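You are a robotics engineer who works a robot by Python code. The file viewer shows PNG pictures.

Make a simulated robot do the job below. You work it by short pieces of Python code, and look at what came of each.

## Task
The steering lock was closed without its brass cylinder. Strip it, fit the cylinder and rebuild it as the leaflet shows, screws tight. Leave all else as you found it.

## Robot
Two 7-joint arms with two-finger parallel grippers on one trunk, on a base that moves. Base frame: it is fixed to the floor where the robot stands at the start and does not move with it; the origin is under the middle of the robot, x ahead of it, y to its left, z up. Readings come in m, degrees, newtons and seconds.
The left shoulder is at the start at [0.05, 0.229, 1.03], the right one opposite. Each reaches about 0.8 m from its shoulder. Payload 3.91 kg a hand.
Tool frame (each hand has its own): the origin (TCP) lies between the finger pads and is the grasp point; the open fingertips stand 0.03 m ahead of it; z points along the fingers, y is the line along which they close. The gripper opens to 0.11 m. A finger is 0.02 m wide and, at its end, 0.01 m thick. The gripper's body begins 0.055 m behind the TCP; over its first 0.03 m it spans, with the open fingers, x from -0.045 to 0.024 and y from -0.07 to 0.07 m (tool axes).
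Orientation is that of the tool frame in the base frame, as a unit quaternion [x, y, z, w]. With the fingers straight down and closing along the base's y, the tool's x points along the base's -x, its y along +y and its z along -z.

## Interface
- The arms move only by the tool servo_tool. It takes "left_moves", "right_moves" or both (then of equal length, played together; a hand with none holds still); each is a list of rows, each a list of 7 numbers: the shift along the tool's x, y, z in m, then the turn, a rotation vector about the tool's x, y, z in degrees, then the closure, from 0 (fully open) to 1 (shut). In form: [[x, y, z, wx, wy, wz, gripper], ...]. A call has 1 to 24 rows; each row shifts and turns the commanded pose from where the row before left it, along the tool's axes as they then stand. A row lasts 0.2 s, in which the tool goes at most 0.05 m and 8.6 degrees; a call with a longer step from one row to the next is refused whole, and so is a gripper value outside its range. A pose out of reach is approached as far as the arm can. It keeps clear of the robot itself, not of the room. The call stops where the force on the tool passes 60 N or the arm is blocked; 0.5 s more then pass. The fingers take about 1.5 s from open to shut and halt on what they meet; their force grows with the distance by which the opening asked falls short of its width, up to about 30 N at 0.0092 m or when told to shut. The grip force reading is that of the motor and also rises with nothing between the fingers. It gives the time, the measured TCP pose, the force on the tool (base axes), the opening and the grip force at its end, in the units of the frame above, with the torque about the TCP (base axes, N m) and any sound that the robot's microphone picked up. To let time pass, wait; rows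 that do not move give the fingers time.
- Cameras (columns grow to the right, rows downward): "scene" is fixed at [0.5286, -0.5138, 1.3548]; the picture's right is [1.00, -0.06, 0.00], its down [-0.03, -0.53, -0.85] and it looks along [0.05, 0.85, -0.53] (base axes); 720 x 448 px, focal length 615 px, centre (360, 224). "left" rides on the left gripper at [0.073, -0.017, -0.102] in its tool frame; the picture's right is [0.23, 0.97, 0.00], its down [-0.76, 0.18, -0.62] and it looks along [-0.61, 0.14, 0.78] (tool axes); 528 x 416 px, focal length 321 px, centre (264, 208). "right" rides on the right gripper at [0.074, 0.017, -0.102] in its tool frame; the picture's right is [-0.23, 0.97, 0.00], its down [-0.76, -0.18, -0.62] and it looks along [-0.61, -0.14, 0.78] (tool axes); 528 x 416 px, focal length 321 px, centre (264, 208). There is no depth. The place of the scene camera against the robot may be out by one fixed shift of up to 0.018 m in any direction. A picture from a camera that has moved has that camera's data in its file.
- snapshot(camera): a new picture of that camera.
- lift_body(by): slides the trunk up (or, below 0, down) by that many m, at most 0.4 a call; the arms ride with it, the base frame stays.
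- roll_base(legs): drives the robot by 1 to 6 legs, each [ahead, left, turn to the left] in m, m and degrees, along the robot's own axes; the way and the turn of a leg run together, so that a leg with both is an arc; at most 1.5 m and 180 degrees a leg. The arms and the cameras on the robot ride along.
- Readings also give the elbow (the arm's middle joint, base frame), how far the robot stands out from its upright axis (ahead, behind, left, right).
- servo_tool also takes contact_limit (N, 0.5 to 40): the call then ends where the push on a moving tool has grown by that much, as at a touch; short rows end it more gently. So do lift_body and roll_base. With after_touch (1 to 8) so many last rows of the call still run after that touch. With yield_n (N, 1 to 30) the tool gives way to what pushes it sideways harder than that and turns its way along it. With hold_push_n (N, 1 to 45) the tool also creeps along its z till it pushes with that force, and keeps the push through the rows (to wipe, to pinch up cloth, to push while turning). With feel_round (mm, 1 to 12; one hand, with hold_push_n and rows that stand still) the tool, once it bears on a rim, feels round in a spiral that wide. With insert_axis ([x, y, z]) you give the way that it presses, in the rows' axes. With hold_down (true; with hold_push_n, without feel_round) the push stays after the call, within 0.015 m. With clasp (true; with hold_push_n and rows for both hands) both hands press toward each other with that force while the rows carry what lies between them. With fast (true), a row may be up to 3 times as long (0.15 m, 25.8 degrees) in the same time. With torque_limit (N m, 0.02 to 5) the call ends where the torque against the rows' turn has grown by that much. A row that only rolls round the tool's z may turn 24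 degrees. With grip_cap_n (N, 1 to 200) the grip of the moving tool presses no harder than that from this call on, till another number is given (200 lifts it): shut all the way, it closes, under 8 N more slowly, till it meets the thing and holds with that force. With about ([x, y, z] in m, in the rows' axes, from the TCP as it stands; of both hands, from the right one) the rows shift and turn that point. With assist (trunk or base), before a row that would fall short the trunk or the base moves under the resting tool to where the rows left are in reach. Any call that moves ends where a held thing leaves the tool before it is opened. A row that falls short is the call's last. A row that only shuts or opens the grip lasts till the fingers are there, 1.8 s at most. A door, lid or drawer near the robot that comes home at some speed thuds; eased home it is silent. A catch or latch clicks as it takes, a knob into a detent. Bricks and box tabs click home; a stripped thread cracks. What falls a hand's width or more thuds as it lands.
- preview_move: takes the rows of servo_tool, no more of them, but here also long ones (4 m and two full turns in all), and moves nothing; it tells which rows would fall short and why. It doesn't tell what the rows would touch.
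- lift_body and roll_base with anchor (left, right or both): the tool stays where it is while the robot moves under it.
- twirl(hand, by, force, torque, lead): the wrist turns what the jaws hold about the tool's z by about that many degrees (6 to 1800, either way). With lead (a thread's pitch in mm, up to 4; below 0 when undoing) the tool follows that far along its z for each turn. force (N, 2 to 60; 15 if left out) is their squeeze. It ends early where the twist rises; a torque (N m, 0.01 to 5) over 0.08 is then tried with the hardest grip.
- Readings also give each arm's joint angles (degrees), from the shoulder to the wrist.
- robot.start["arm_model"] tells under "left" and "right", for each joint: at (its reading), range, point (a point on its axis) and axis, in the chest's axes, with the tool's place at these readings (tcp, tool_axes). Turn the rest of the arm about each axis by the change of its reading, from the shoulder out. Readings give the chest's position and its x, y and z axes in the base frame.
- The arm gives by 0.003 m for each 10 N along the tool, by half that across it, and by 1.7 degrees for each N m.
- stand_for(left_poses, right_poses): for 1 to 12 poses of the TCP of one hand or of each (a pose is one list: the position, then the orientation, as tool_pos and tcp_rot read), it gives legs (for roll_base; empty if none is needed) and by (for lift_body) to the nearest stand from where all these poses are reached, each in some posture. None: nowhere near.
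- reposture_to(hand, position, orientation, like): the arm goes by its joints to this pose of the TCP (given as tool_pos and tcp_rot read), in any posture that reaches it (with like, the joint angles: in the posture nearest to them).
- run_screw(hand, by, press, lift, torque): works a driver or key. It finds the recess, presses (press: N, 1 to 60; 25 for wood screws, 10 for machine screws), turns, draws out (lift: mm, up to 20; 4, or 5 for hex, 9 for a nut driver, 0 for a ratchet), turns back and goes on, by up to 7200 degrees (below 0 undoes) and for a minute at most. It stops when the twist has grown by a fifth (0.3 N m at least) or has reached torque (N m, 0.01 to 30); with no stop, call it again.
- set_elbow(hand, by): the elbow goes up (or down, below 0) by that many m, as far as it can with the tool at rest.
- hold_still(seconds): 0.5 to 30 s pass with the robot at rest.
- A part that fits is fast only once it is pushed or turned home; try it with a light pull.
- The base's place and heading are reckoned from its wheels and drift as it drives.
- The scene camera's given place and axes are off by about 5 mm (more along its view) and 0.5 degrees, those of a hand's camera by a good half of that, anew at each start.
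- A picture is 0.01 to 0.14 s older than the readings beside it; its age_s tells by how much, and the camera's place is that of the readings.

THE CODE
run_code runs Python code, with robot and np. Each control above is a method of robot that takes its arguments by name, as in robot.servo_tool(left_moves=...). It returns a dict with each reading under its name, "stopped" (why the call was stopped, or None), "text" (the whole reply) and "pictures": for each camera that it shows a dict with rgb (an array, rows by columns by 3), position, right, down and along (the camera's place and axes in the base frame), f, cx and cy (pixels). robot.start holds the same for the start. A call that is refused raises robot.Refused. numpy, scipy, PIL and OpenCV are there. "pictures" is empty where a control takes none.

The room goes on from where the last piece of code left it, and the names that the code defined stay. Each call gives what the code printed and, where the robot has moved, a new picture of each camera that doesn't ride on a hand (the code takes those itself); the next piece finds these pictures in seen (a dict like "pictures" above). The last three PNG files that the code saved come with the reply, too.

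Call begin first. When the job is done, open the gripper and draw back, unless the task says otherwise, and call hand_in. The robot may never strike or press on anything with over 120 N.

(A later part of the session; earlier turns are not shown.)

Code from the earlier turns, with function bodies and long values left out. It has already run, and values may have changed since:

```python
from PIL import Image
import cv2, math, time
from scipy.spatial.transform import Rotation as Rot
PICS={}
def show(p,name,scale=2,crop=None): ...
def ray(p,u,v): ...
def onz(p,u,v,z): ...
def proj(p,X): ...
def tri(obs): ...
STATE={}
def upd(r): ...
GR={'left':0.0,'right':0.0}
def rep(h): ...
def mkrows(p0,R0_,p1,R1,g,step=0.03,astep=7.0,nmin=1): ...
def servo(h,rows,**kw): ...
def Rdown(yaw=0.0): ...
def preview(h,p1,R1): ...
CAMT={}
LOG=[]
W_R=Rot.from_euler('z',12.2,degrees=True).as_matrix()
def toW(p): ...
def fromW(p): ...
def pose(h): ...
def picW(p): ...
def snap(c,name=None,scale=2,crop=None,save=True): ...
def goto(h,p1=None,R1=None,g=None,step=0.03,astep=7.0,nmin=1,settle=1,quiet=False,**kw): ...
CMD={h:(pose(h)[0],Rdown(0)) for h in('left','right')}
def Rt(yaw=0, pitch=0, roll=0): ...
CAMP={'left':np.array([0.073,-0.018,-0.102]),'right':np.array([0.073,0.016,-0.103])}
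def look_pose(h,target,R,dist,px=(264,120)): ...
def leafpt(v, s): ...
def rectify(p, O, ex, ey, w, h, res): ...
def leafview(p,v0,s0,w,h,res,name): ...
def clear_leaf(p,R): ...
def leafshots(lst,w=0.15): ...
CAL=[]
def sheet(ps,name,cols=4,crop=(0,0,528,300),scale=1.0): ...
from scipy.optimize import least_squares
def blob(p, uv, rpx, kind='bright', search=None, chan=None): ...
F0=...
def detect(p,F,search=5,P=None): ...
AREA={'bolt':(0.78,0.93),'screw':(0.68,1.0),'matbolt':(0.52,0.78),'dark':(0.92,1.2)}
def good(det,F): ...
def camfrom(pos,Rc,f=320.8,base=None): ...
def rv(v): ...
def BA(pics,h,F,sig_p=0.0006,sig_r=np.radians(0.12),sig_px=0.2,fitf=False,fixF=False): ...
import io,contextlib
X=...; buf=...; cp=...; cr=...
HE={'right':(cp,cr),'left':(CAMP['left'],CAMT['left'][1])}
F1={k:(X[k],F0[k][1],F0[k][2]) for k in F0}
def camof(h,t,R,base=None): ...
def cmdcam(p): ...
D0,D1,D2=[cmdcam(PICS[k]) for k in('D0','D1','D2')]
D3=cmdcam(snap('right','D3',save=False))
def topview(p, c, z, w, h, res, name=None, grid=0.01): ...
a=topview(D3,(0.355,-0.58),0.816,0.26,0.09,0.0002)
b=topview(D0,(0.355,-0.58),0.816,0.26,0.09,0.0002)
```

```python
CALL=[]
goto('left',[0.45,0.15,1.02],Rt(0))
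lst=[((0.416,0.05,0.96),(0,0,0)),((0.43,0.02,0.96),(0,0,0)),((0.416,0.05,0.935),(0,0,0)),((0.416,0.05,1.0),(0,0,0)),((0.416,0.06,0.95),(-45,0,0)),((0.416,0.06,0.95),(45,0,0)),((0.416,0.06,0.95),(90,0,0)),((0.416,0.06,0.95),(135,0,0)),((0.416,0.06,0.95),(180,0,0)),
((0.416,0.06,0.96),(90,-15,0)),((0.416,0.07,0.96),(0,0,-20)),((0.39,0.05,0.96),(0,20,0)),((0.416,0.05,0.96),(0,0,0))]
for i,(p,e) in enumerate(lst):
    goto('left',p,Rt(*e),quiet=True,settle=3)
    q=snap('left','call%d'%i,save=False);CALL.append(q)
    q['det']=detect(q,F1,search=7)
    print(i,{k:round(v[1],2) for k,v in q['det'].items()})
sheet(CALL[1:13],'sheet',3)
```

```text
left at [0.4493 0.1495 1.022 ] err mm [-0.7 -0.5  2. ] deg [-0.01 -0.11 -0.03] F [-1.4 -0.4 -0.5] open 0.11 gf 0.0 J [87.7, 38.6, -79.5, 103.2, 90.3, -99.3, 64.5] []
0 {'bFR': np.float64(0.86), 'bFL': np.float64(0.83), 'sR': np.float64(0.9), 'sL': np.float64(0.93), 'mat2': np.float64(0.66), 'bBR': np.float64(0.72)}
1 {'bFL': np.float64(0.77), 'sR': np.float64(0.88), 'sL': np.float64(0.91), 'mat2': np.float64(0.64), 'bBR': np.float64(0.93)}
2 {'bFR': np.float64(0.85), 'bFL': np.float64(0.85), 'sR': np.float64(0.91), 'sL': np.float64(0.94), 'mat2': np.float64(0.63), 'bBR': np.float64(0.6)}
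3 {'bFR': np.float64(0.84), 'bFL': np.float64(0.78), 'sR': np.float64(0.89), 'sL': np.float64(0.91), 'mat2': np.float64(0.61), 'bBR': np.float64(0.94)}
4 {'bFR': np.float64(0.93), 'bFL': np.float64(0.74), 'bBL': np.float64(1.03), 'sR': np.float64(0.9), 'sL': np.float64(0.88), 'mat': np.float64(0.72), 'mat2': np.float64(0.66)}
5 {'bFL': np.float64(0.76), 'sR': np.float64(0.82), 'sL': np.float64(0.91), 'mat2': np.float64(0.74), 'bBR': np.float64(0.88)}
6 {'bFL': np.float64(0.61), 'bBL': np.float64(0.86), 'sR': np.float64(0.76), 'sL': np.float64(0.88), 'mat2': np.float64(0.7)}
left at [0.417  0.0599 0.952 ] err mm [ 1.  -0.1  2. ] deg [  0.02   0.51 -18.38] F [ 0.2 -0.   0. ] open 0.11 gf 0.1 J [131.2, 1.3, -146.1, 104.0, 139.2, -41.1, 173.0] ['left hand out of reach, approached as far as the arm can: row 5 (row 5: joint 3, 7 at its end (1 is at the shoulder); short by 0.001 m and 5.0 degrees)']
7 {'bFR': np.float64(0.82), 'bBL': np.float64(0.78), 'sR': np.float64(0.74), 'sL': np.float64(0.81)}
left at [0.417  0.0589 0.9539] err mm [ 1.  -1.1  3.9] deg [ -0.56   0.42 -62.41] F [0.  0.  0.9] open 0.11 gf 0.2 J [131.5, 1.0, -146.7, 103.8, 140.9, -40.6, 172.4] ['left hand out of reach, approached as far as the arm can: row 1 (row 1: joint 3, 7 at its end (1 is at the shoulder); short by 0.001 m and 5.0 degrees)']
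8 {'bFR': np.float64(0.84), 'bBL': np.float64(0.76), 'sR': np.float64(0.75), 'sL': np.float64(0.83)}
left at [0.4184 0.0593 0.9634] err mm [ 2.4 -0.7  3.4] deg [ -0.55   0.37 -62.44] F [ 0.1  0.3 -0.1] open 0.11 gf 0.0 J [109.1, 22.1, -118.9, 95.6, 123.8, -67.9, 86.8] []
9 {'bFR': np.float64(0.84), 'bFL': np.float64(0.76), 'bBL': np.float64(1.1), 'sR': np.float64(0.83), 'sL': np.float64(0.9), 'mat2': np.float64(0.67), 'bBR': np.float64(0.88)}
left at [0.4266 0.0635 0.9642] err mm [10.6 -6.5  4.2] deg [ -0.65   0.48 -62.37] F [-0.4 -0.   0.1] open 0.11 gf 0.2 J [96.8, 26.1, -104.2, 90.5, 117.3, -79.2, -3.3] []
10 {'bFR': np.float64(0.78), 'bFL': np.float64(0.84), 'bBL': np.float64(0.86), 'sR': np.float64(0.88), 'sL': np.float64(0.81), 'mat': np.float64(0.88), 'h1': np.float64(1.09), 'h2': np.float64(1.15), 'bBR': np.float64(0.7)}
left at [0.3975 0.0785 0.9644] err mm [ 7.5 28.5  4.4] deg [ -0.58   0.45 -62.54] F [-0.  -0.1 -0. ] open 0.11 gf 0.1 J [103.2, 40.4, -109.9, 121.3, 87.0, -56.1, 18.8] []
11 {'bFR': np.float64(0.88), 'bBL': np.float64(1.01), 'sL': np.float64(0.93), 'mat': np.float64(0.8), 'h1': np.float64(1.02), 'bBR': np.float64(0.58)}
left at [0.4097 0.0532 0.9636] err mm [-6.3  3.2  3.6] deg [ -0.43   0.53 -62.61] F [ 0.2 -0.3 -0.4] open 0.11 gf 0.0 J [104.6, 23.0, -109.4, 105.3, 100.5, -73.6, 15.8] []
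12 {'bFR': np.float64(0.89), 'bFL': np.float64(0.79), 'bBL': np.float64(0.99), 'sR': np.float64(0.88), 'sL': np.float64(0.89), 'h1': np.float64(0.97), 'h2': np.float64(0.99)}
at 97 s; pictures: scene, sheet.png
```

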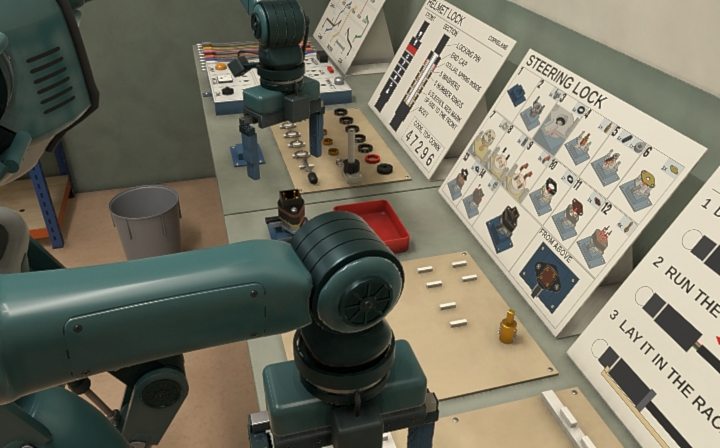

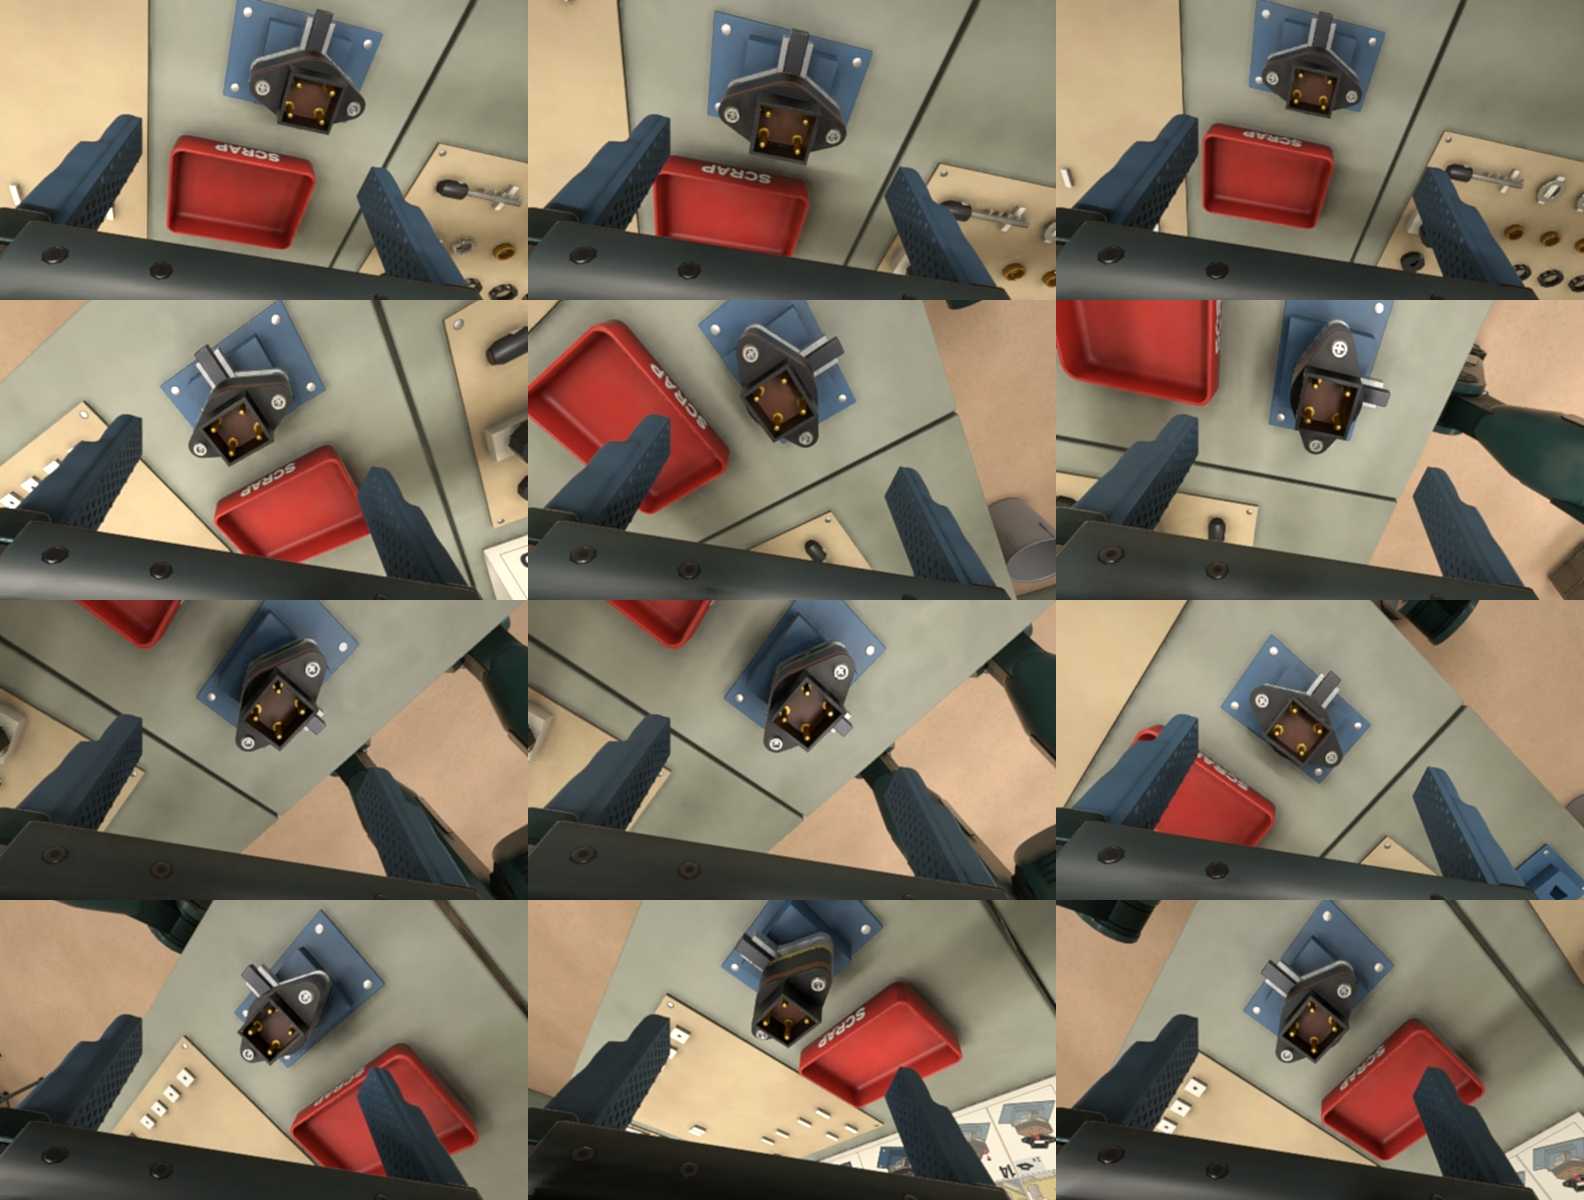

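```python
class Halt(Exception): pass
SKIP=('time_s','left_','right_','trunk tr','robot x','stands','chest','right joints allow','left joints allow')
def extras(r): return [l for l in r['text'].split('\n') if not l.startswith(SKIP)]
def force(h):
    return W_R.T@np.array(STATE.get(h+'_mean force') if STATE.get('_hasmean_'+h) else STATE[h+'_force'])
def upd(r):
    for k,v in r.items():
        if k not in('pictures',): STATE[k]=v
    for h in('left','right'): STATE['_hasmean_'+h]=(h+'_mean force') in r
    return r
def goto(h,p1=None,R1=None,g=None,step=0.03,astep=7.0,nmin=1,settle=2,quiet=False,check=True,okstop=False,**kw):
    p0,Ra=CMD[h]
    p1=p0.copy() if p1 is None else np.array(p1,float)
    R1=Ra.copy() if R1 is None else R1
    gg=GR[h] if g is None else g
    if check and (np.linalg.norm(p1-p0)>0.02 or not np.allclose(R1,Ra,atol=0.05)):
        rr=mkrows(p0,Ra,p1,R1,gg,0.05,8.5)
        t=robot.preview_move(**{h+'_moves':rr[:24]})['text']
        if 'every row is in reach' not in t: raise Halt(t)
    GR[h]=gg
    rows=mkrows(p0,Ra,p1,R1,gg,step,astep,nmin)+[[0,0,0,0,0,0,float(gg)]]*settle
    for i in range(0,len(rows),24):
        r=servo(h,rows[i:i+24],**kw)
        if r['stopped'] or 'out of reach' in r['text']: break
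    pm,Rm=pose(h)
    err=pm-p1; ang=np.degrees(Rot.from_matrix(Rm@R1.T).as_rotvec())
    bad=('out of reach' in r['text']) or np.linalg.norm(err)>0.008 or np.linalg.norm(ang)>2.5
    if r['stopped'] or bad:
        CMD[h]=(pm,R1 if np.linalg.norm(ang)<0.6 else Rm)
    else: CMD[h]=(p1,R1)
    LOG.append((h,p1.copy(),R1.copy(),pm,Rm,r[h+'_joint angles'],r['stopped']))
    ex=extras(r)
    if not quiet or r['stopped'] or ex or np.linalg.norm(err)>0.004:
        print(h,'at',pm,'err',(err*1000).round(1),'deg',ang.round(2),'F',force(h).round(1),'open',r[h+'_opening'],'gf',r[h+'_gripper_force'],'J',r[h+'_joint angles'],r['stopped'] or '',ex or '')
    if (r['stopped'] or bad) and not okstop: raise Halt('stopped or off')
    return r
CMD['left']=pose('left')
for q in CALL[7:]: q['cmd']=q['meas']
cpL,crL,f,offL,_=BA(CALL,'left',F1,sig_p=0.0009,fixF=True)
HE['left']=(cpL,crL)
```

```text
cp [ 0.0795 -0.0162 -0.106 ] sd [0.0003 0.0003 0.0018] rot [-0.1476 -0.0135  0.1166] f 320.8 off [ 0.0004 -0.0011  0.0015] cost 39.76904646510061 236
5 rms 0.07 true-cmd [ 0.46 -0.25  0.34] [ 0.02 -0.   -0.  ] meas-cmd [ 0.1 -0.1  1.5] [-0.01 -0.11 -0.03]
4 rms 0.06 true-cmd [-0.7  -0.35  0.47] [ 0.04  0.05 -0.03] meas-cmd [-1.2 -1.2  2. ] [-0.01 -0.11 -0.03]
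5 rms 0.06 true-cmd [-0.34 -0.34  0.82] [-0.06  0.01 -0.02] meas-cmd [-1.2 -0.5  1.3] [-0.01 -0.11 -0.03]
5 rms 0.1 true-cmd [-0.43 -0.09  0.28] [ 0.03 -0.07 -0.04] meas-cmd [-0.6 -0.2  2.2] [-0.01 -0.11 -0.03]
5 rms 0.05 true-cmd [0.62 0.19 0.26] [-0.16  0.03  0.14] meas-cmd [ 0.2 -0.1  1. ] [0.01 0.26 0.03]
4 rms 0.09 true-cmd [0.05 0.48 1.22] [-0.14  0.05 -0.12] meas-cmd [0.4 0.6 1.8] [-0.14  0.08  0.03]
4 rms 0.33 true-cmd [-0.02  0.26  0.81] [-0.03 -0.06 -0.14] meas-cmd [0.6 0.6 1.8] [-0.25 -0.05 -0.02]
3 rms 0.05 true-cmd [-0.25 -0.41  0.32] [-0.02  0.01  0.05] meas-cmd [0. 0. 0.] [0. 0. 0.]
3 rms 0.1 true-cmd [ 0.87  0.36 -0.35] [-0.11 -0.03  0.04] meas-cmd [0. 0. 0.] [0. 0. 0.]
5 rms 0.1 true-cmd [-0.14  0.52 -0.12] [-0.04  0.    0.04] meas-cmd [0. 0. 0.] [0. 0. 0.]
7 rms 0.15 true-cmd [ 0.92  0.02 -2.39] [-0.12 -0.12  0.02] meas-cmd [0. 0. 0.] [0. 0. 0.]
3 rms 0.13 true-cmd [-0.32 -0.81 -1.67] [ 0.01 -0.04  0.06] meas-cmd [0. 0. 0.] [0. 0. 0.]
6 rms 0.09 true-cmd [-0.59  0.38 -1.19] [-0.01 -0.15  0.06] meas-cmd [0. 0. 0.] [0. 0. 0.]
at 97 s; pictures: none, as the robot has not moved
```

```python
goto('left',[0.42,0.25,1.02],Rt(0))
goto('right',[0.45,-0.30,0.95],Rt(0))
def toolcam(p): return camof(p['cam'],np.zeros(3),np.eye(3),base=p)
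def draw(p,polys,crop,scale,name=None,col=(0,255,0),cam=None):
    cam=cam or p
    a=cv2.resize(np.ascontiguousarray(p['rgb'][crop[1]:crop[3],crop[0]:crop[2]]),None,fx=scale,fy=scale,interpolation=cv2.INTER_CUBIC)
    for pl in polys:
        c=col
        if isinstance(pl,tuple): pl,c=pl
        uv=np.array([(proj(cam,X)-crop[:2])*scale-0.5 for X in pl])
        if len(uv)==1: cv2.drawMarker(a,tuple(np.round(uv[0]).astype(int).tolist()),c,cv2.MARKER_CROSS,9,1)
        else: cv2.polylines(a,[np.round(uv*16).astype(np.int32)],False,c,1,cv2.LINE_AA,4)
    if name: Image.fromarray(a).save(name+'.png')
    return a
def fingers(w):
    out=[]
    for s in(-1,1):
        y=s*w/2
        out.append([[0.01,y,-0.02],[0.01,y,0.03],[-0.01,y,0.03],[-0.01,y,-0.02]])
    return out
FI={}
for h in('left','right'):
    ims=[]
    for g in(0,0.6,1.0):
        goto(h,g=g,settle=5,quiet=True)
        q=snap(h,'fi_%s_%d'%(h,g*10),save=False);w=STATE[h+'_opening'];q['w']=w;print(h,g,w,STATE[h+'_gripper_force'])
        FI[h,g]=q
        ims.append(draw(q,fingers(w),(90,90,440,230),4,cam=toolcam(q)))
    Image.fromarray(np.vstack(ims)).save('fi'+h+'.png')
```

```text
left at [0.4194 0.2504 1.0204] err [-0.6  0.4  0.4] deg [-0.47 -0.07  0.43] F [ 0.3  0.4 -0.1] open 0.11 gf 0.2 J [117.6, 55.8, -116.6, 112.6, 103.1, -81.0, 52.7]  
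right at [ 0.4491 -0.2992  0.9515] err [-0.9  0.8  1.5] deg [ 0.13  0.1  -0.27] F [ 0.3 -0.  -0. ] open 0.1097 gf 0.1 J [87.6, 60.8, -92.0, 103.7, -91.9, 86.5, -136.8]  
left 0 0.11 0.0
left 0.6 0.044 0.1
left 1.0 0.0 23.8
right 0 0.1097 0.0
right 0.6 0.0441 0.1
right 1.0 0.0 23.5
at 114 s; pictures: scene, fileft.png, firight.png
```

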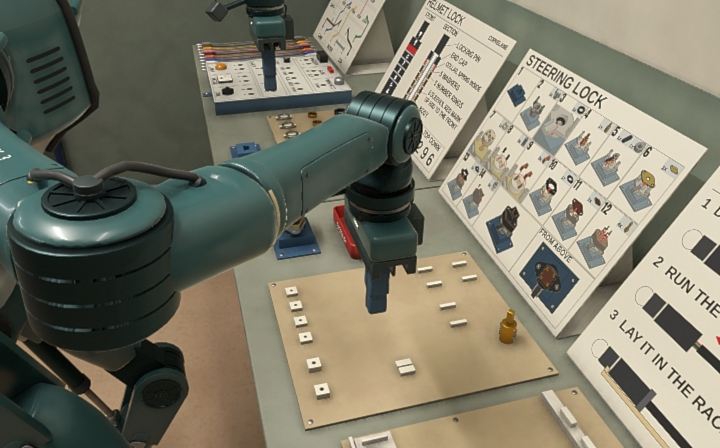

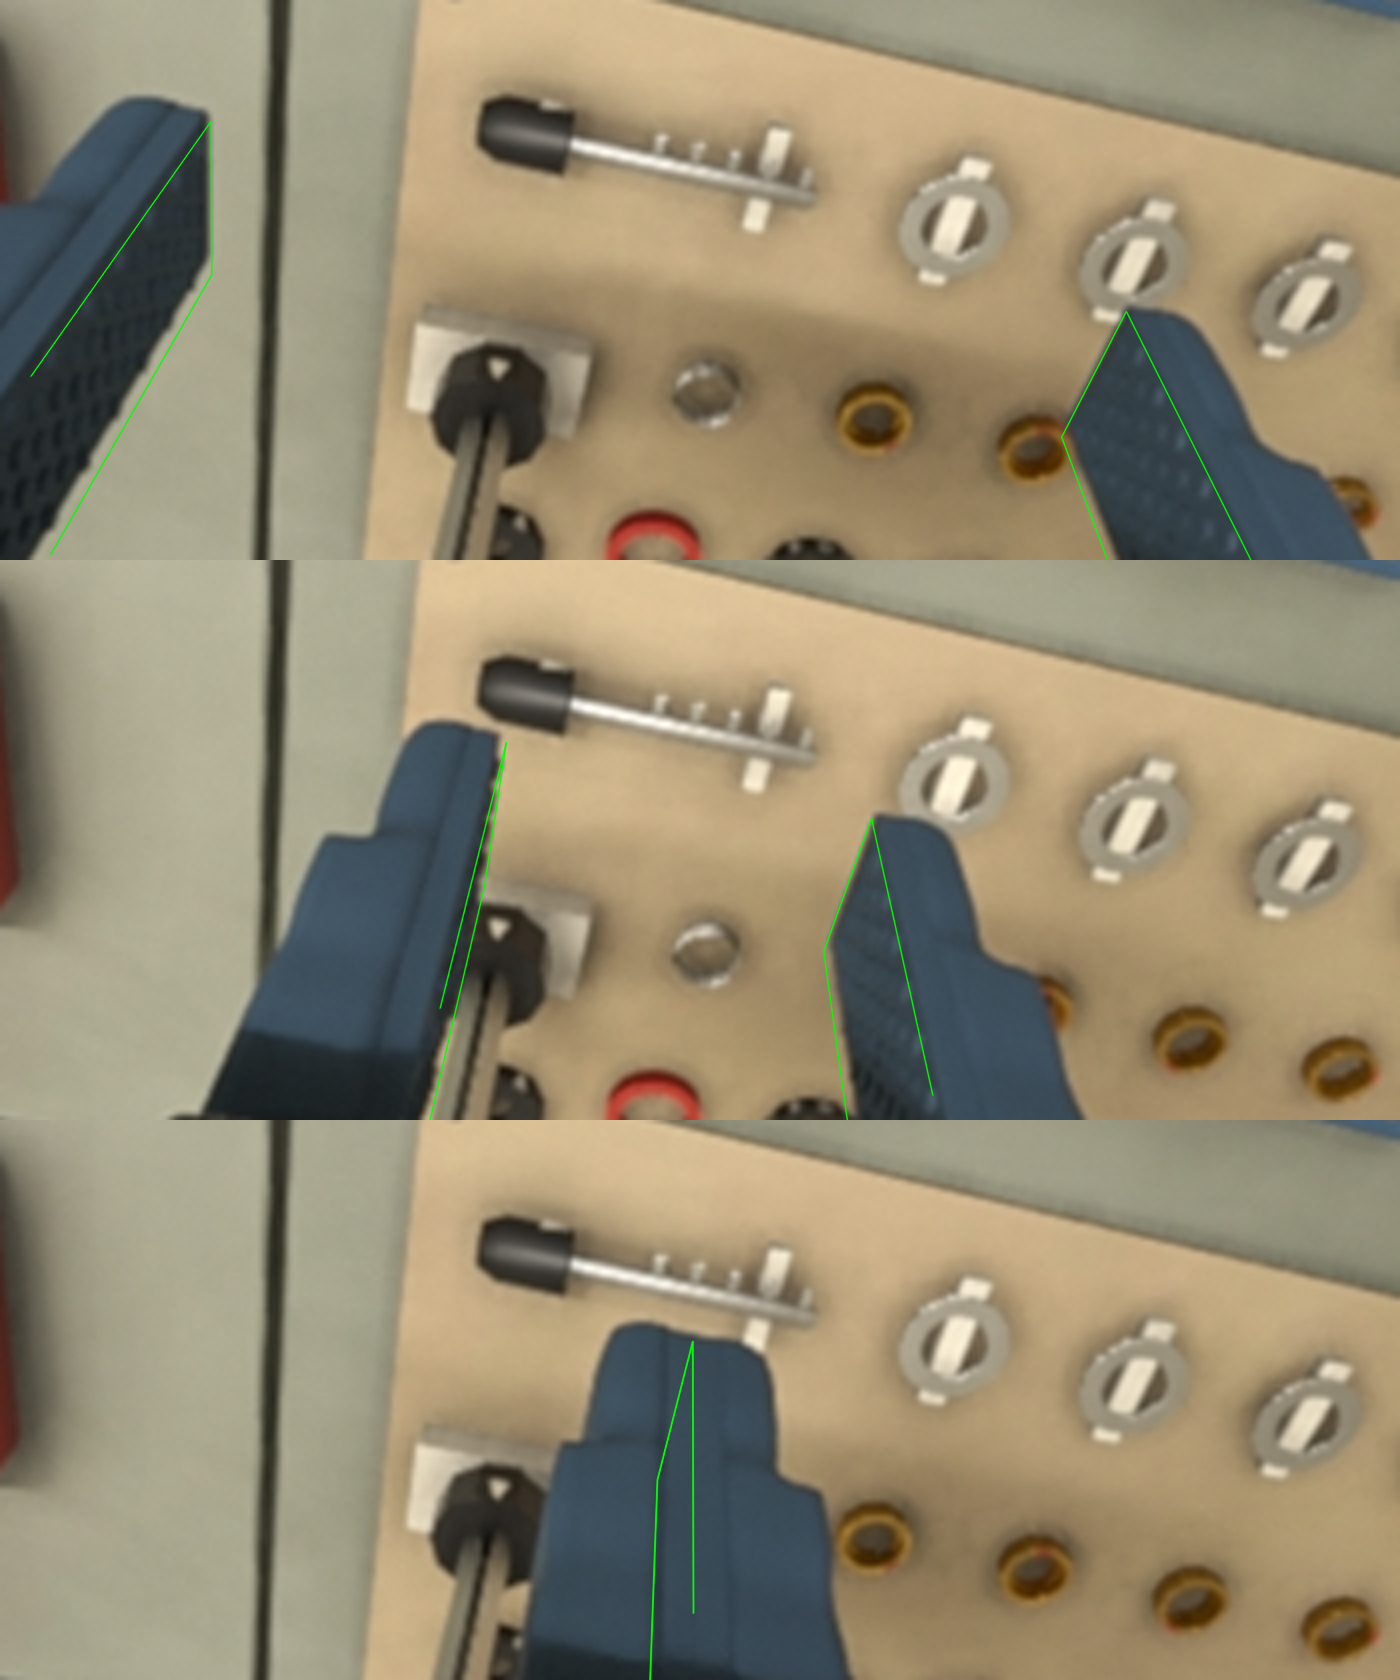

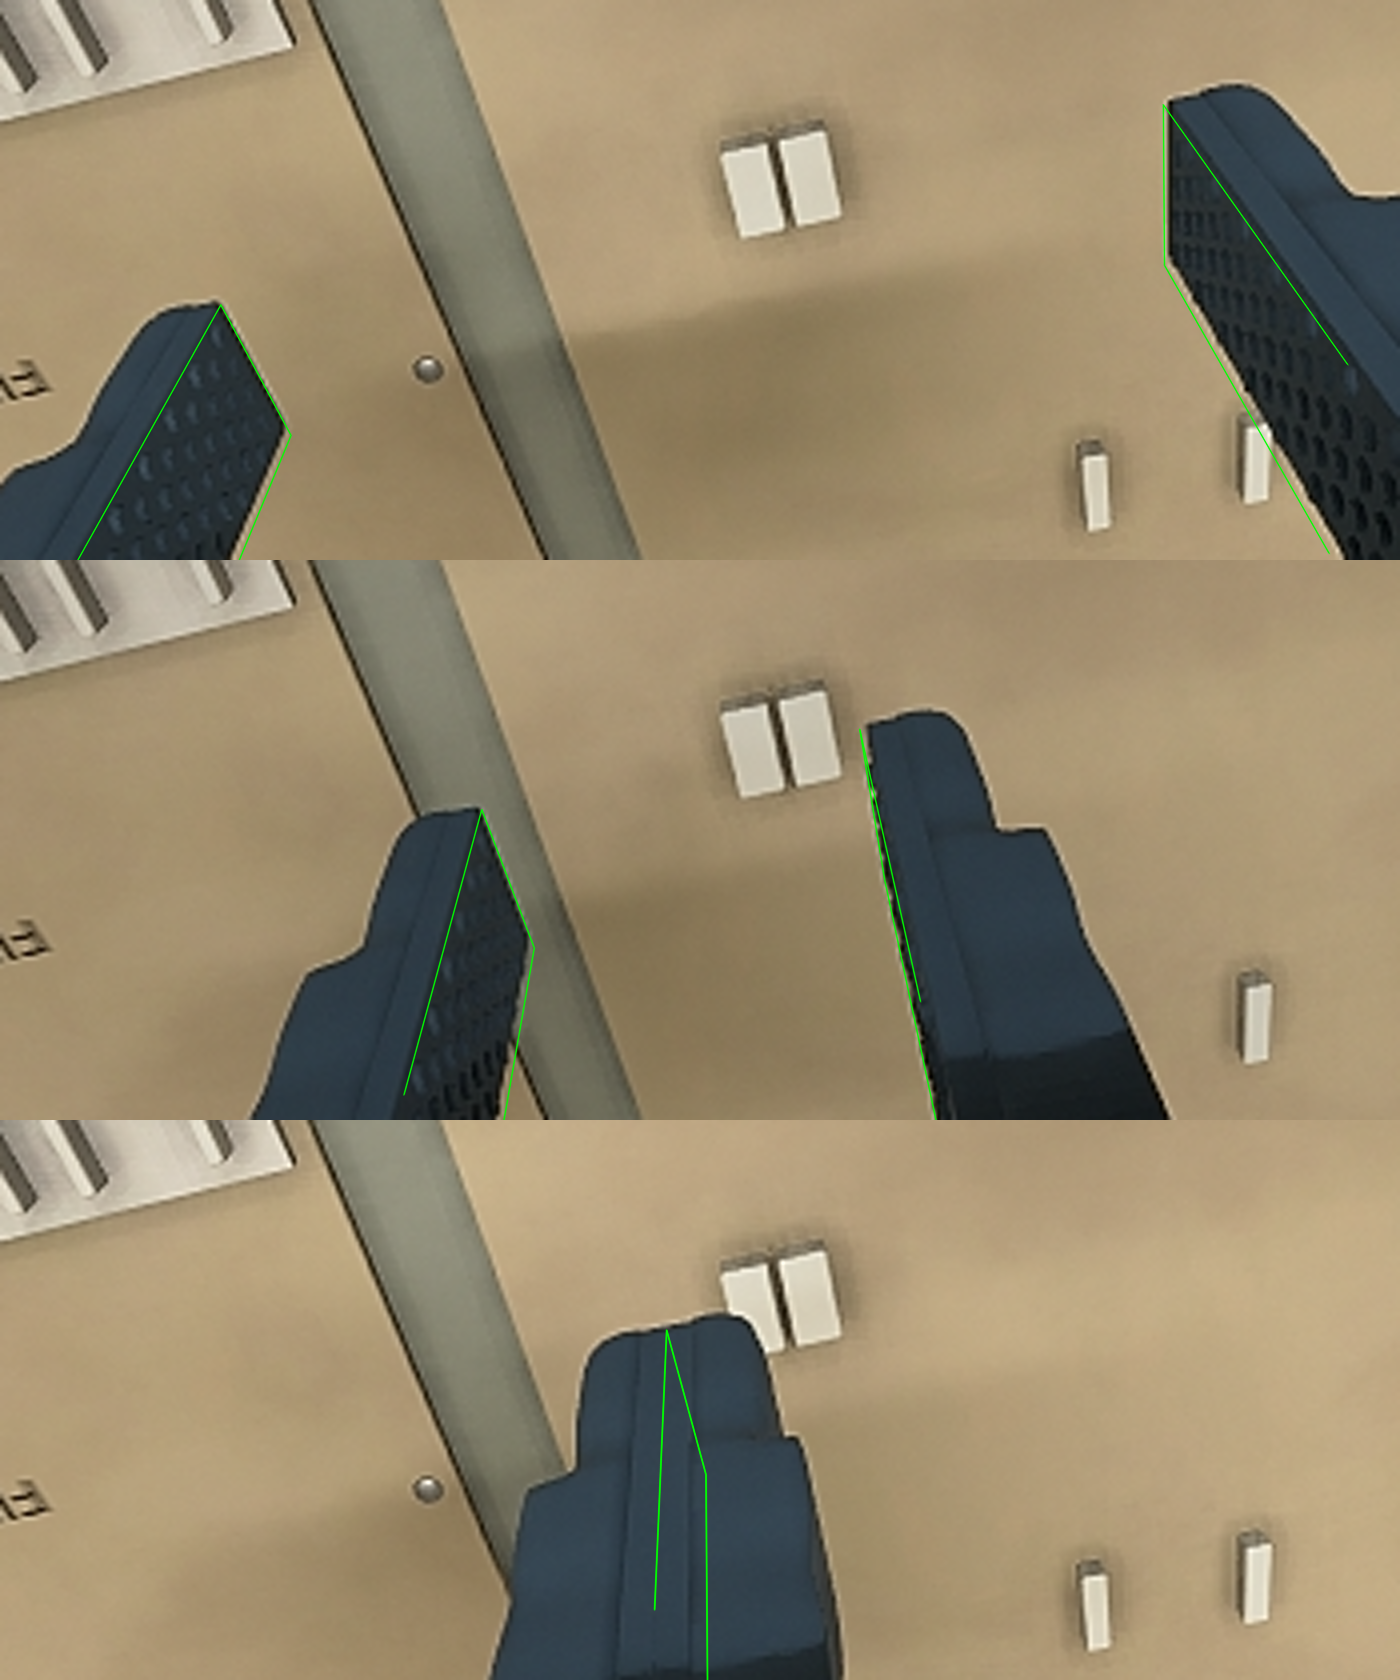

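```python
goto('right',[0.44,-0.16,0.90],Rt(0))
goto('right',[0.44,-0.16,0.845],Rt(0))
qa=snap('right','ta',save=False)
r=goto('right',[0.44,-0.16,0.826],step=0.002,contact_limit=3,okstop=True,settle=0)
print(r['text'])
r=upd(robot.hold_still(seconds=1));print(pose('right')[0],force('right'))
goto('right',CMD['right'][0]+[0,0,0.03])
goto('right',CMD['right'][0]+[0,0,0.06],g=0)
```

```text
right at [ 0.4388 -0.1573  0.901 ] err [-1.2  2.7  1. ] deg [ 0.13  0.1  -0.38] F [-0.   0.5 -0.2] open 0.0 gf 23.6 J [82.8, 41.2, -94.9, 104.8, -97.5, 82.1, -115.4]  
right at [ 0.439  -0.1582  0.8441] err [-1.   1.8 -0.9] deg [ 0.02  0.23 -0.38] F [ 0.4 -0.1 -0.5] open 0.0 gf 23.6 J [77.2, 39.6, -97.6, 101.1, -102.8, 76.7, -116.1]  
right at [ 0.4396 -0.1586  0.834 ] err [-0.4  1.4  8. ] deg [ 0.13  0.1  -0.38] F [0.1 0.9 0.7] open 0.0 gf 23.3 J [76.2, 39.3, -98.1, 100.4, -103.6, 75.7, -116.2] stopped in row 8 (right hand): the force on the tool changed by as much as was asked; the commanded pose now lies on the row's line, as far along as the tool got ["stopped in row 8 (right hand): the force on the tool changed by as much as was asked; the commanded pose now lies on the row's line, as far along as the tool got"]
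time_s: 118.5
left_tool_pos: [0.4319, 0.5512, 1.0201]
left_tcp_rot: [-0.109, 0.994, -0.004, 0.0]
left_force: [0.8, -0.5, -0.1]
left_moment: [0.01, 0.0, 0.01]
left_opening: 0.0
left_gripper_force: 23.5
left_joint angles: [118.0, 55.7, -116.4, 112.5, 103.6, -81.5, 52.6]
left_elbow: [0.1918, 0.7287, 1.2487]
right_tool_pos: [0.5384, 0.1558, 0.834]
right_tcp_rot: [-0.103, 0.995, 0.001, -0.001]
right_force: [-0.1, 0.9, 0.7]
right_moment: [-0.01, 0.02, 0.05]
right_opening: 0.0
right_gripper_force: 23.3
right_joint angles: [76.2, 39.3, -98.1, 100.4, -103.6, 75.7, -116.2]
right_elbow: [0.4484, -0.1188, 1.105]
right joints allow a turn about the tool's z of: [310.0, -50.0]
trunk travel left (down, up): [-0.387, 0.116]
robot x, y, heading: [0.0753, 0.2183, 12.1]
stands out: [0.486, 0.295, 0.545, 0.474]
chest position: [0.0741, 0.219, 1.1662]
chest axes: [[0.9775, 0.211, 0.0001], [-0.211, 0.9775, 0.0], [-0.0001, 0.0, 1.0]]
stopped in row 8 (right hand): the force on the tool changed by as much as was asked; the commanded pose now lies on the row's line, as far along as the tool got
[ 0.4397 -0.1587  0.834 ] [-0.2895  0.1751  0.46  ]
right at [ 0.4388 -0.1596  0.866 ] err [-0.8 -1.   2. ] deg [ 0.13  0.1  -0.38] F [ 0.3 -0.3  0.4] open 0.0 gf 23.4 J [79.1, 40.6, -96.3, 103.0, -101.1, 78.9, -115.9]  
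right at [ 0.4386 -0.1602  0.924 ] err [-1.1 -1.6  0. ] deg [ 0.1  -0.13 -0.15] F [-0.2 -0.3  0.5] open 0.0889 gf 0.4 J [84.5, 42.1, -92.6, 106.2, -95.8, 84.9, -115.3]
at 122 s; pictures: scene
```

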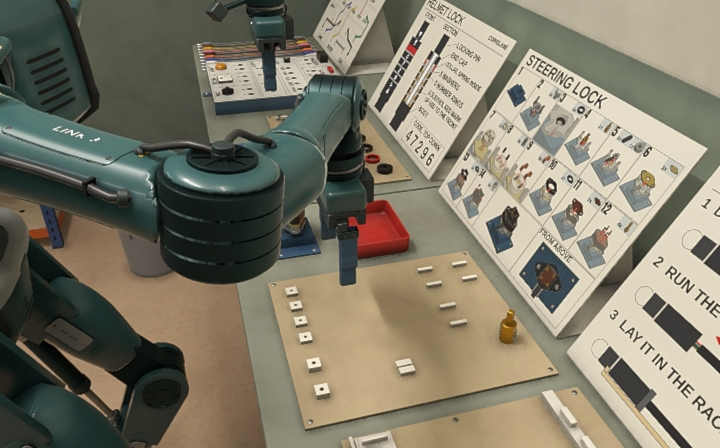

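```python
CMD['right']=(np.array([0.44,-0.16,CMD['right'][0][2]-0.0005]),Rt(0))
def goto(h,p1=None,R1=None,g=None,step=0.03,astep=7.0,nmin=1,settle=2,quiet=False,check=True,okstop=False,**kw):
    p0,Ra=CMD[h]
    p1=p0.copy() if p1 is None else np.array(p1,float)
    R1=Ra.copy() if R1 is None else R1
    gg=GR[h] if g is None else g
    if check and (np.linalg.norm(p1-p0)>0.02 or not np.allclose(R1,Ra,atol=0.05)):
        rr=mkrows(p0,Ra,p1,R1,gg,0.05,8.5)
        t=robot.preview_move(**{h+'_moves':rr[:24]})['text']
        if 'every row is in reach' not in t: raise Halt(t)
    GR[h]=gg
    rows=mkrows(p0,Ra,p1,R1,gg,step,astep,nmin)+[[0,0,0,0,0,0,float(gg)]]*settle
    for i in range(0,len(rows),24):
        r=servo(h,rows[i:i+24],**kw)
        if r['stopped'] or 'out of reach' in r['text']: break
    pm,Rm=pose(h)
    err=pm-p1; ang=np.degrees(Rot.from_matrix(Rm@R1.T).as_rotvec())
    bad=('out of reach' in r['text']) or np.linalg.norm(err)>0.008 or np.linalg.norm(ang)>2.5
    if r['stopped'] and "on the row's line" in r['text'] and np.allclose(R1,Ra,atol=1e-6) and np.linalg.norm(p1-p0)>1e-6:
        d=(p1-p0)/np.linalg.norm(p1-p0);CMD[h]=(p0+d*((pm-p0)@d),R1)
    elif r['stopped'] or bad:
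        CMD[h]=(pm,R1 if np.linalg.norm(ang)<0.6 else Rm)
    else: CMD[h]=(p1,R1)
    LOG.append((h,p1.copy(),R1.copy(),pm,Rm,r[h+'_joint angles'],r['stopped']))
    ex=[l[:60] if "on the row's line" in l else l for l in extras(r)]
    if not quiet or r['stopped'] or ex or np.linalg.norm(err)>0.004:
        print(h,'at',pm,'err',(err*1000).round(1),'deg',ang.round(2),'F',force(h).round(1),'open',r[h+'_opening'],'gf',r[h+'_gripper_force'],'J',r[h+'_joint angles'],ex or '')
    if (r['stopped'] or bad) and not okstop: raise Halt('stopped or off')
    return r
def gw(w): return float(np.clip(1-w/0.11,0,1))
def grip(h,w=None,cap=None,n=1):
    g=1.0 if w is None else gw(w);GR[h]=g
    kw={} if cap is None else dict(grip_cap_n=cap)
    r=servo(h,[[0,0,0,0,0,0,g]]*(n+3),**kw)
    print(h,'grip: open',r[h+'_opening'],'gf',r[h+'_gripper_force'],'F',force(h).round(1),'M',r[h+'_moment'],'pos',pose(h)[0],extras(r) or '');return r
def rel(h,d,**kw): return goto(h,CMD[h][0]+np.array(d,float),**kw)
goto('left',g=0,settle=1,quiet=True)
goto('right',[0.38,-0.45,0.93],Rt(-60),g=gw(0.05))
goto('right',[0.351,-0.577,0.89],Rt(-87.6),settle=4)
q=snap('right','D4',save=False);c=cmdcam(q)
topview(c,(0.355,-0.60),0.816,0.22,0.09,0.0002,'t');show(q,'D4')
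```

```text
right at [ 0.3778 -0.4486  0.9312] err [-2.2  1.4  1.2] deg [ 0.41 -0.02  0.  ] F [-0.1 -0.7  0. ] open 0.0495 gf 0.0 J [80.1, 85.6, -87.8, 106.0, -92.6, 82.6, -99.5] 
right at [ 0.3489 -0.5769  0.8908] err [-2.1  0.1  0.8] deg [ 0.24 -0.1  -0.06] F [ 0.3 -0.3 -0.1] open 0.0495 gf 0.0 J [73.5, 91.1, -89.4, 87.5, -88.7, 74.2, -96.1]
at 128 s; pictures: scene, t.png, D4.png
```

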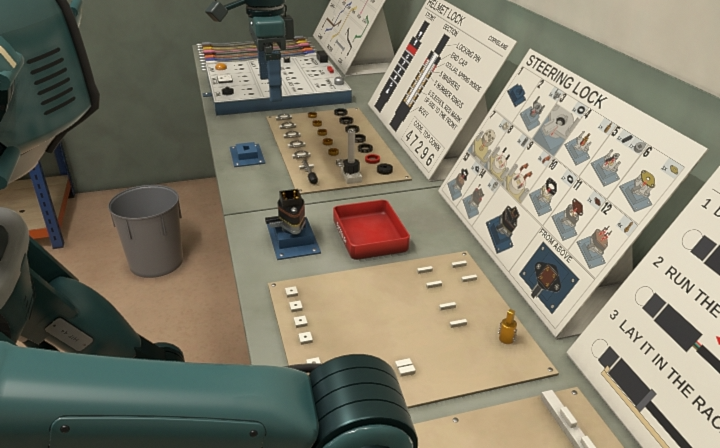

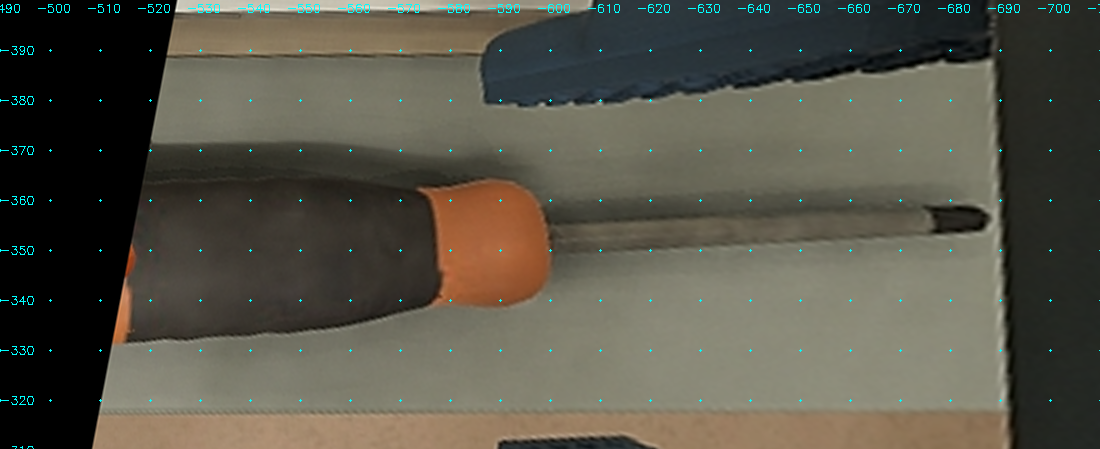

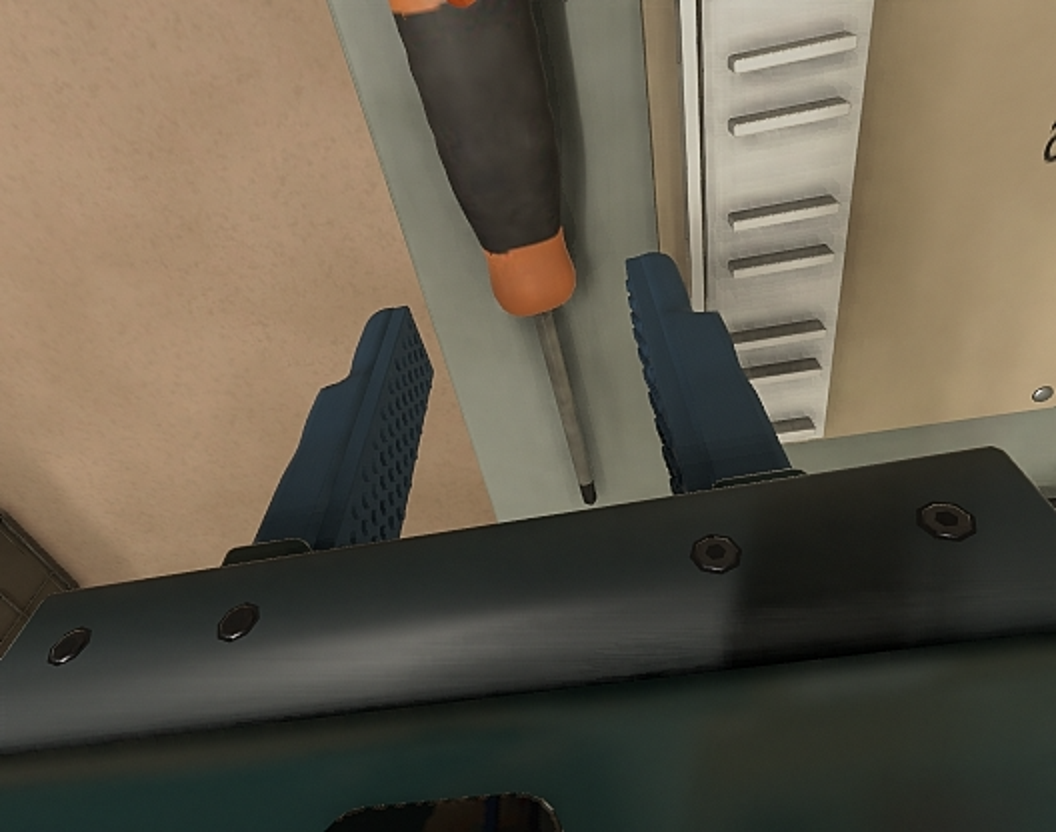

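```python
RD=Rt(-87.6,-5)
PD=np.array([0.351,-0.576,0.803])-RD[:,2]*0.03+[0,0,0.0005]
goto('right',PD+[0,0,0.03],RD)
goto('right',PD,RD,step=0.005,contact_limit=5)
snap('right','D5')
grip('right',None,n=3)
snap('right','D6')
```

```text
right at [ 0.3506 -0.576   0.8659] err [-0.5  2.6  2.5] deg [ 0.04 -0.31 -0.21] F [ 0.2  0.  -0.5] open 0.0495 gf 0.0 J [70.8, 89.0, -91.3, 82.0, -82.1, 70.3, -101.5] 
right at [ 0.3485 -0.577   0.8341] err [-2.6  1.6  0.7] deg [-0.04 -0.22 -0.3 ] F [ 0.1 -0.4 -0.3] open 0.0495 gf 0.1 J [67.5, 86.8, -93.1, 79.6, -81.0, 65.4, -102.4] 
right grip: open 0.0279 gf 30.0 F [ 0.5 -0.1 -0.1] M [0.0, -0.06, 0.05] pos [ 0.3489 -0.5772  0.8341]
at 133 s; pictures: scene, D5.png, D6.png
```

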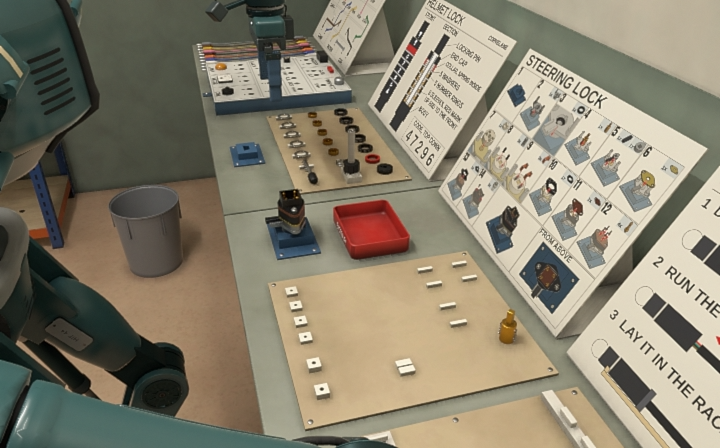

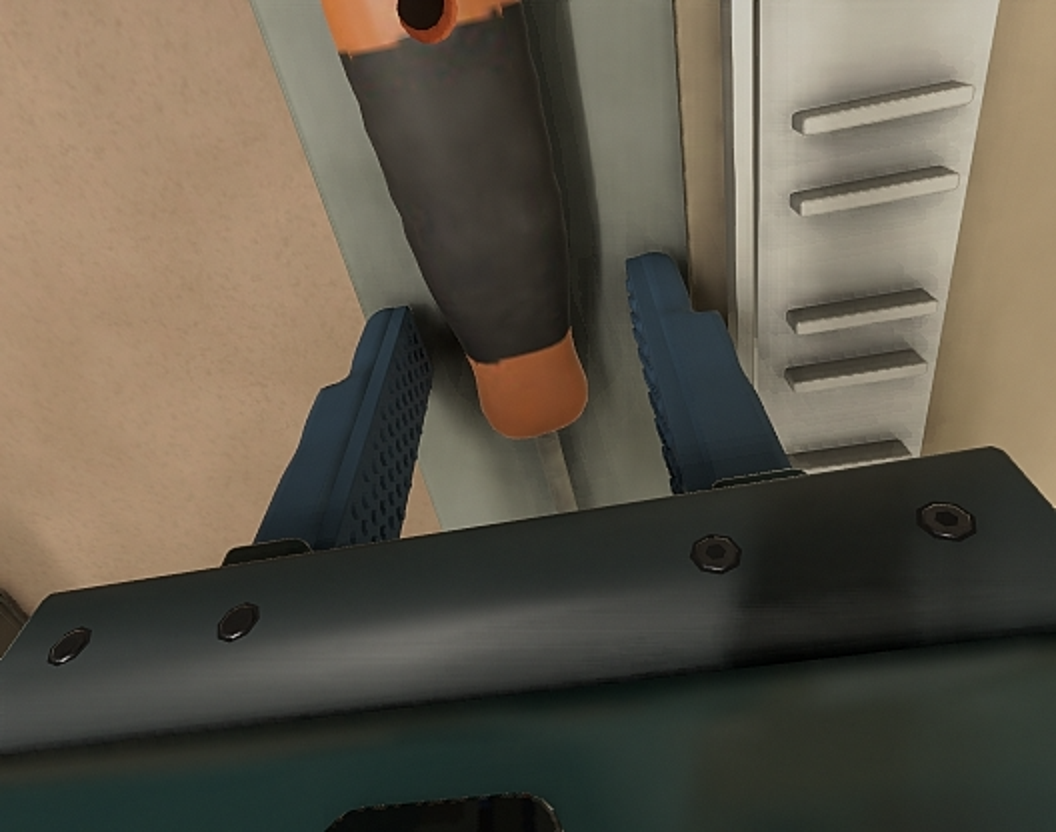

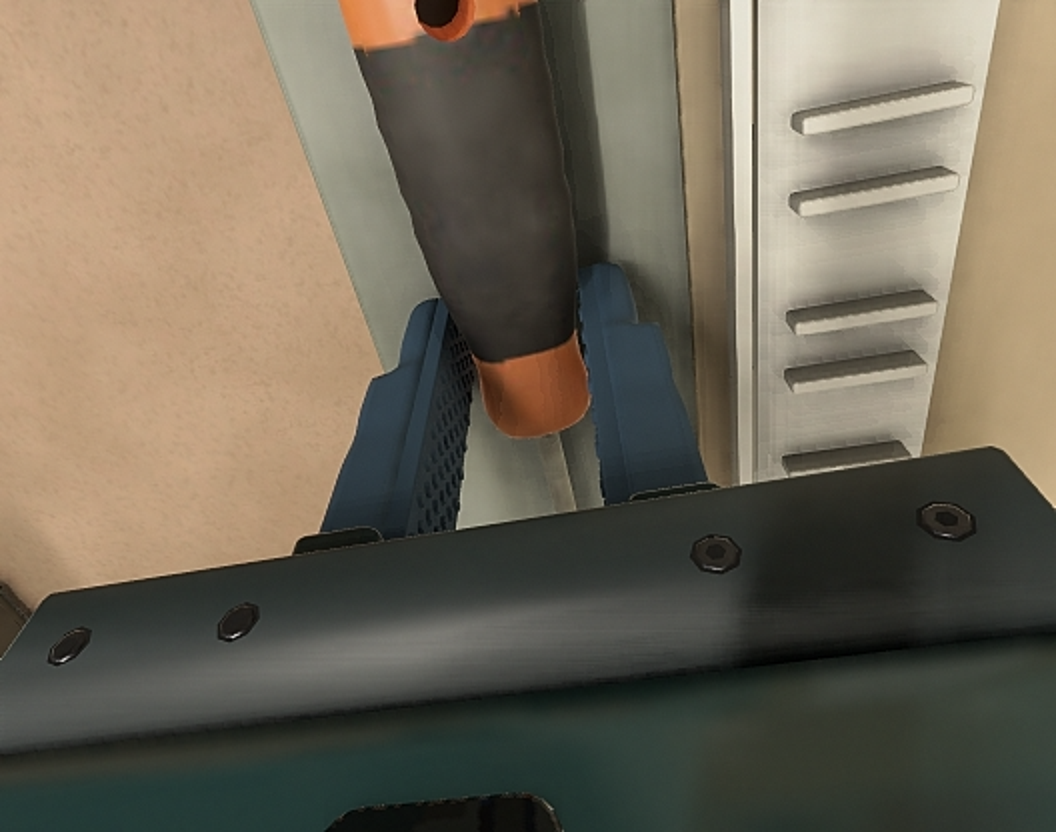

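```python
rel('right',[0,0,0.03],step=0.01)
snap('right','D7',scale=1.5)
rel('right',[0,0,0.13])
goto('right',[0.40,-0.36,1.0],Rt(-90,-5))
preview('right',[0.42,-0.14,1.0],Rt(-90,-90))
preview('right',[0.42,-0.14,1.0],Rt(-110,-90))
```

```text
right at [ 0.3497 -0.5772  0.8642] err [-1.4  1.4  0.8] deg [ 0.08  0.18 -0.28] F [-0.4 -0.1 -1. ] open 0.0279 gf 29.1 J [69.7, 88.6, -90.2, 81.5, -82.1, 70.8, -101.5] 
right at [ 0.3496 -0.5783  0.9939] err [-1.5  0.3  0.5] deg [ 0.08  0.18 -0.28] F [-0.1 -0.2 -0.5] open 0.0279 gf 29.8 J [78.5, 92.5, -76.0, 85.5, -84.7, 93.5, -98.8] 
right at [ 0.3986 -0.3595  1.0026] err [-1.4  0.5  2.6] deg [ 0.55  0.07 -0.16] F [ 0.   0.1 -0.9] open 0.0279 gf 30.1 J [76.6, 76.5, -71.2, 110.4, -86.3, 93.5, -56.1] 
every row is in reach
every row is in reach
at 138 s; pictures: scene, D7.png
```

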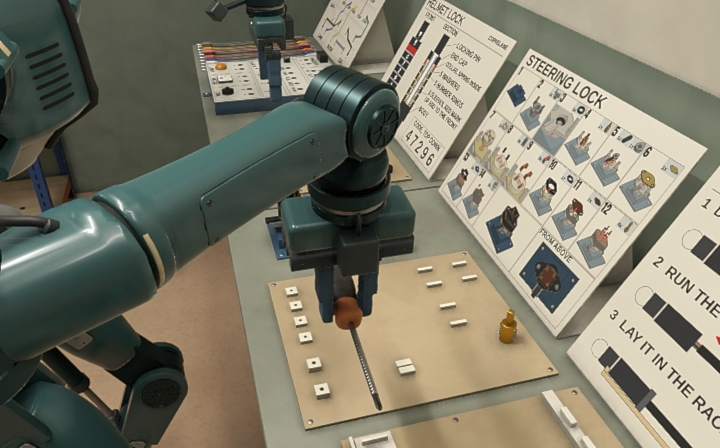

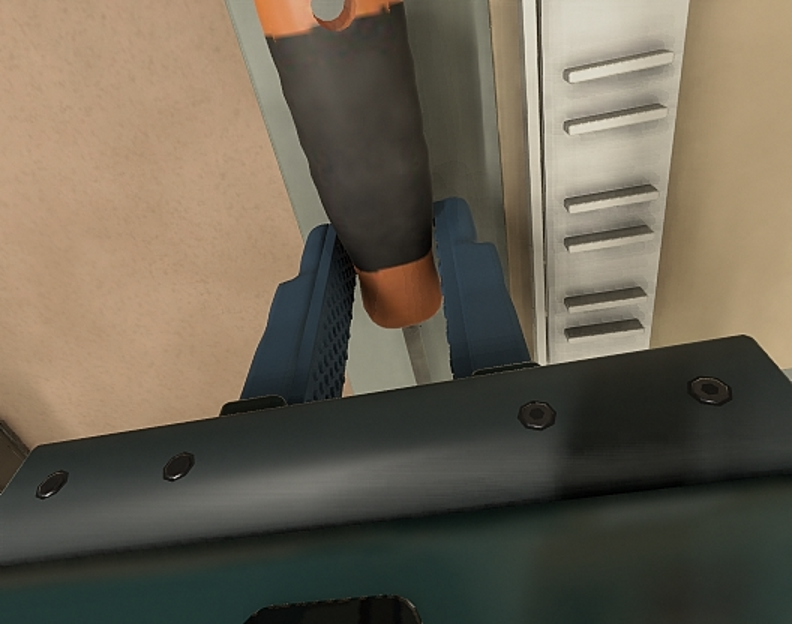

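```python
goto('right',[0.42,-0.14,1.0],Rt(-90,-90),astep=5,settle=4)
tgt=np.array([0.42,-0.118,0.975])
R=Rt(-90,55);p=look_pose('left',tgt,R,0.30,px=(264,120));print(p)
goto('left',p,R,settle=4)
HA=snap('left','HA');HS=snap('scene','HS',save=False);HR=snap('right','HR')
```

```text
right at [ 0.4195 -0.1401  1.0017] err [-0.5 -0.1  1.7] deg [-0.04  0.18 -0.2 ] F [ 0.   0.  -0.7] open 0.0278 gf 30.1 J [43.8, 61.1, -61.9, 101.2, -16.4, 53.6, -101.1] 
[0.4104 0.0484 1.04  ]
left at [0.4104 0.0491 1.0403] err [0.  0.6 0.3] deg [-0.47 -0.11  0.51] F [0.1 0.  0. ] open 0.1093 gf 0.0 J [88.1, 52.5, -92.2, 115.2, 122.3, -40.2, -44.1]
at 146 s; pictures: scene, HA.png, HR.png
```

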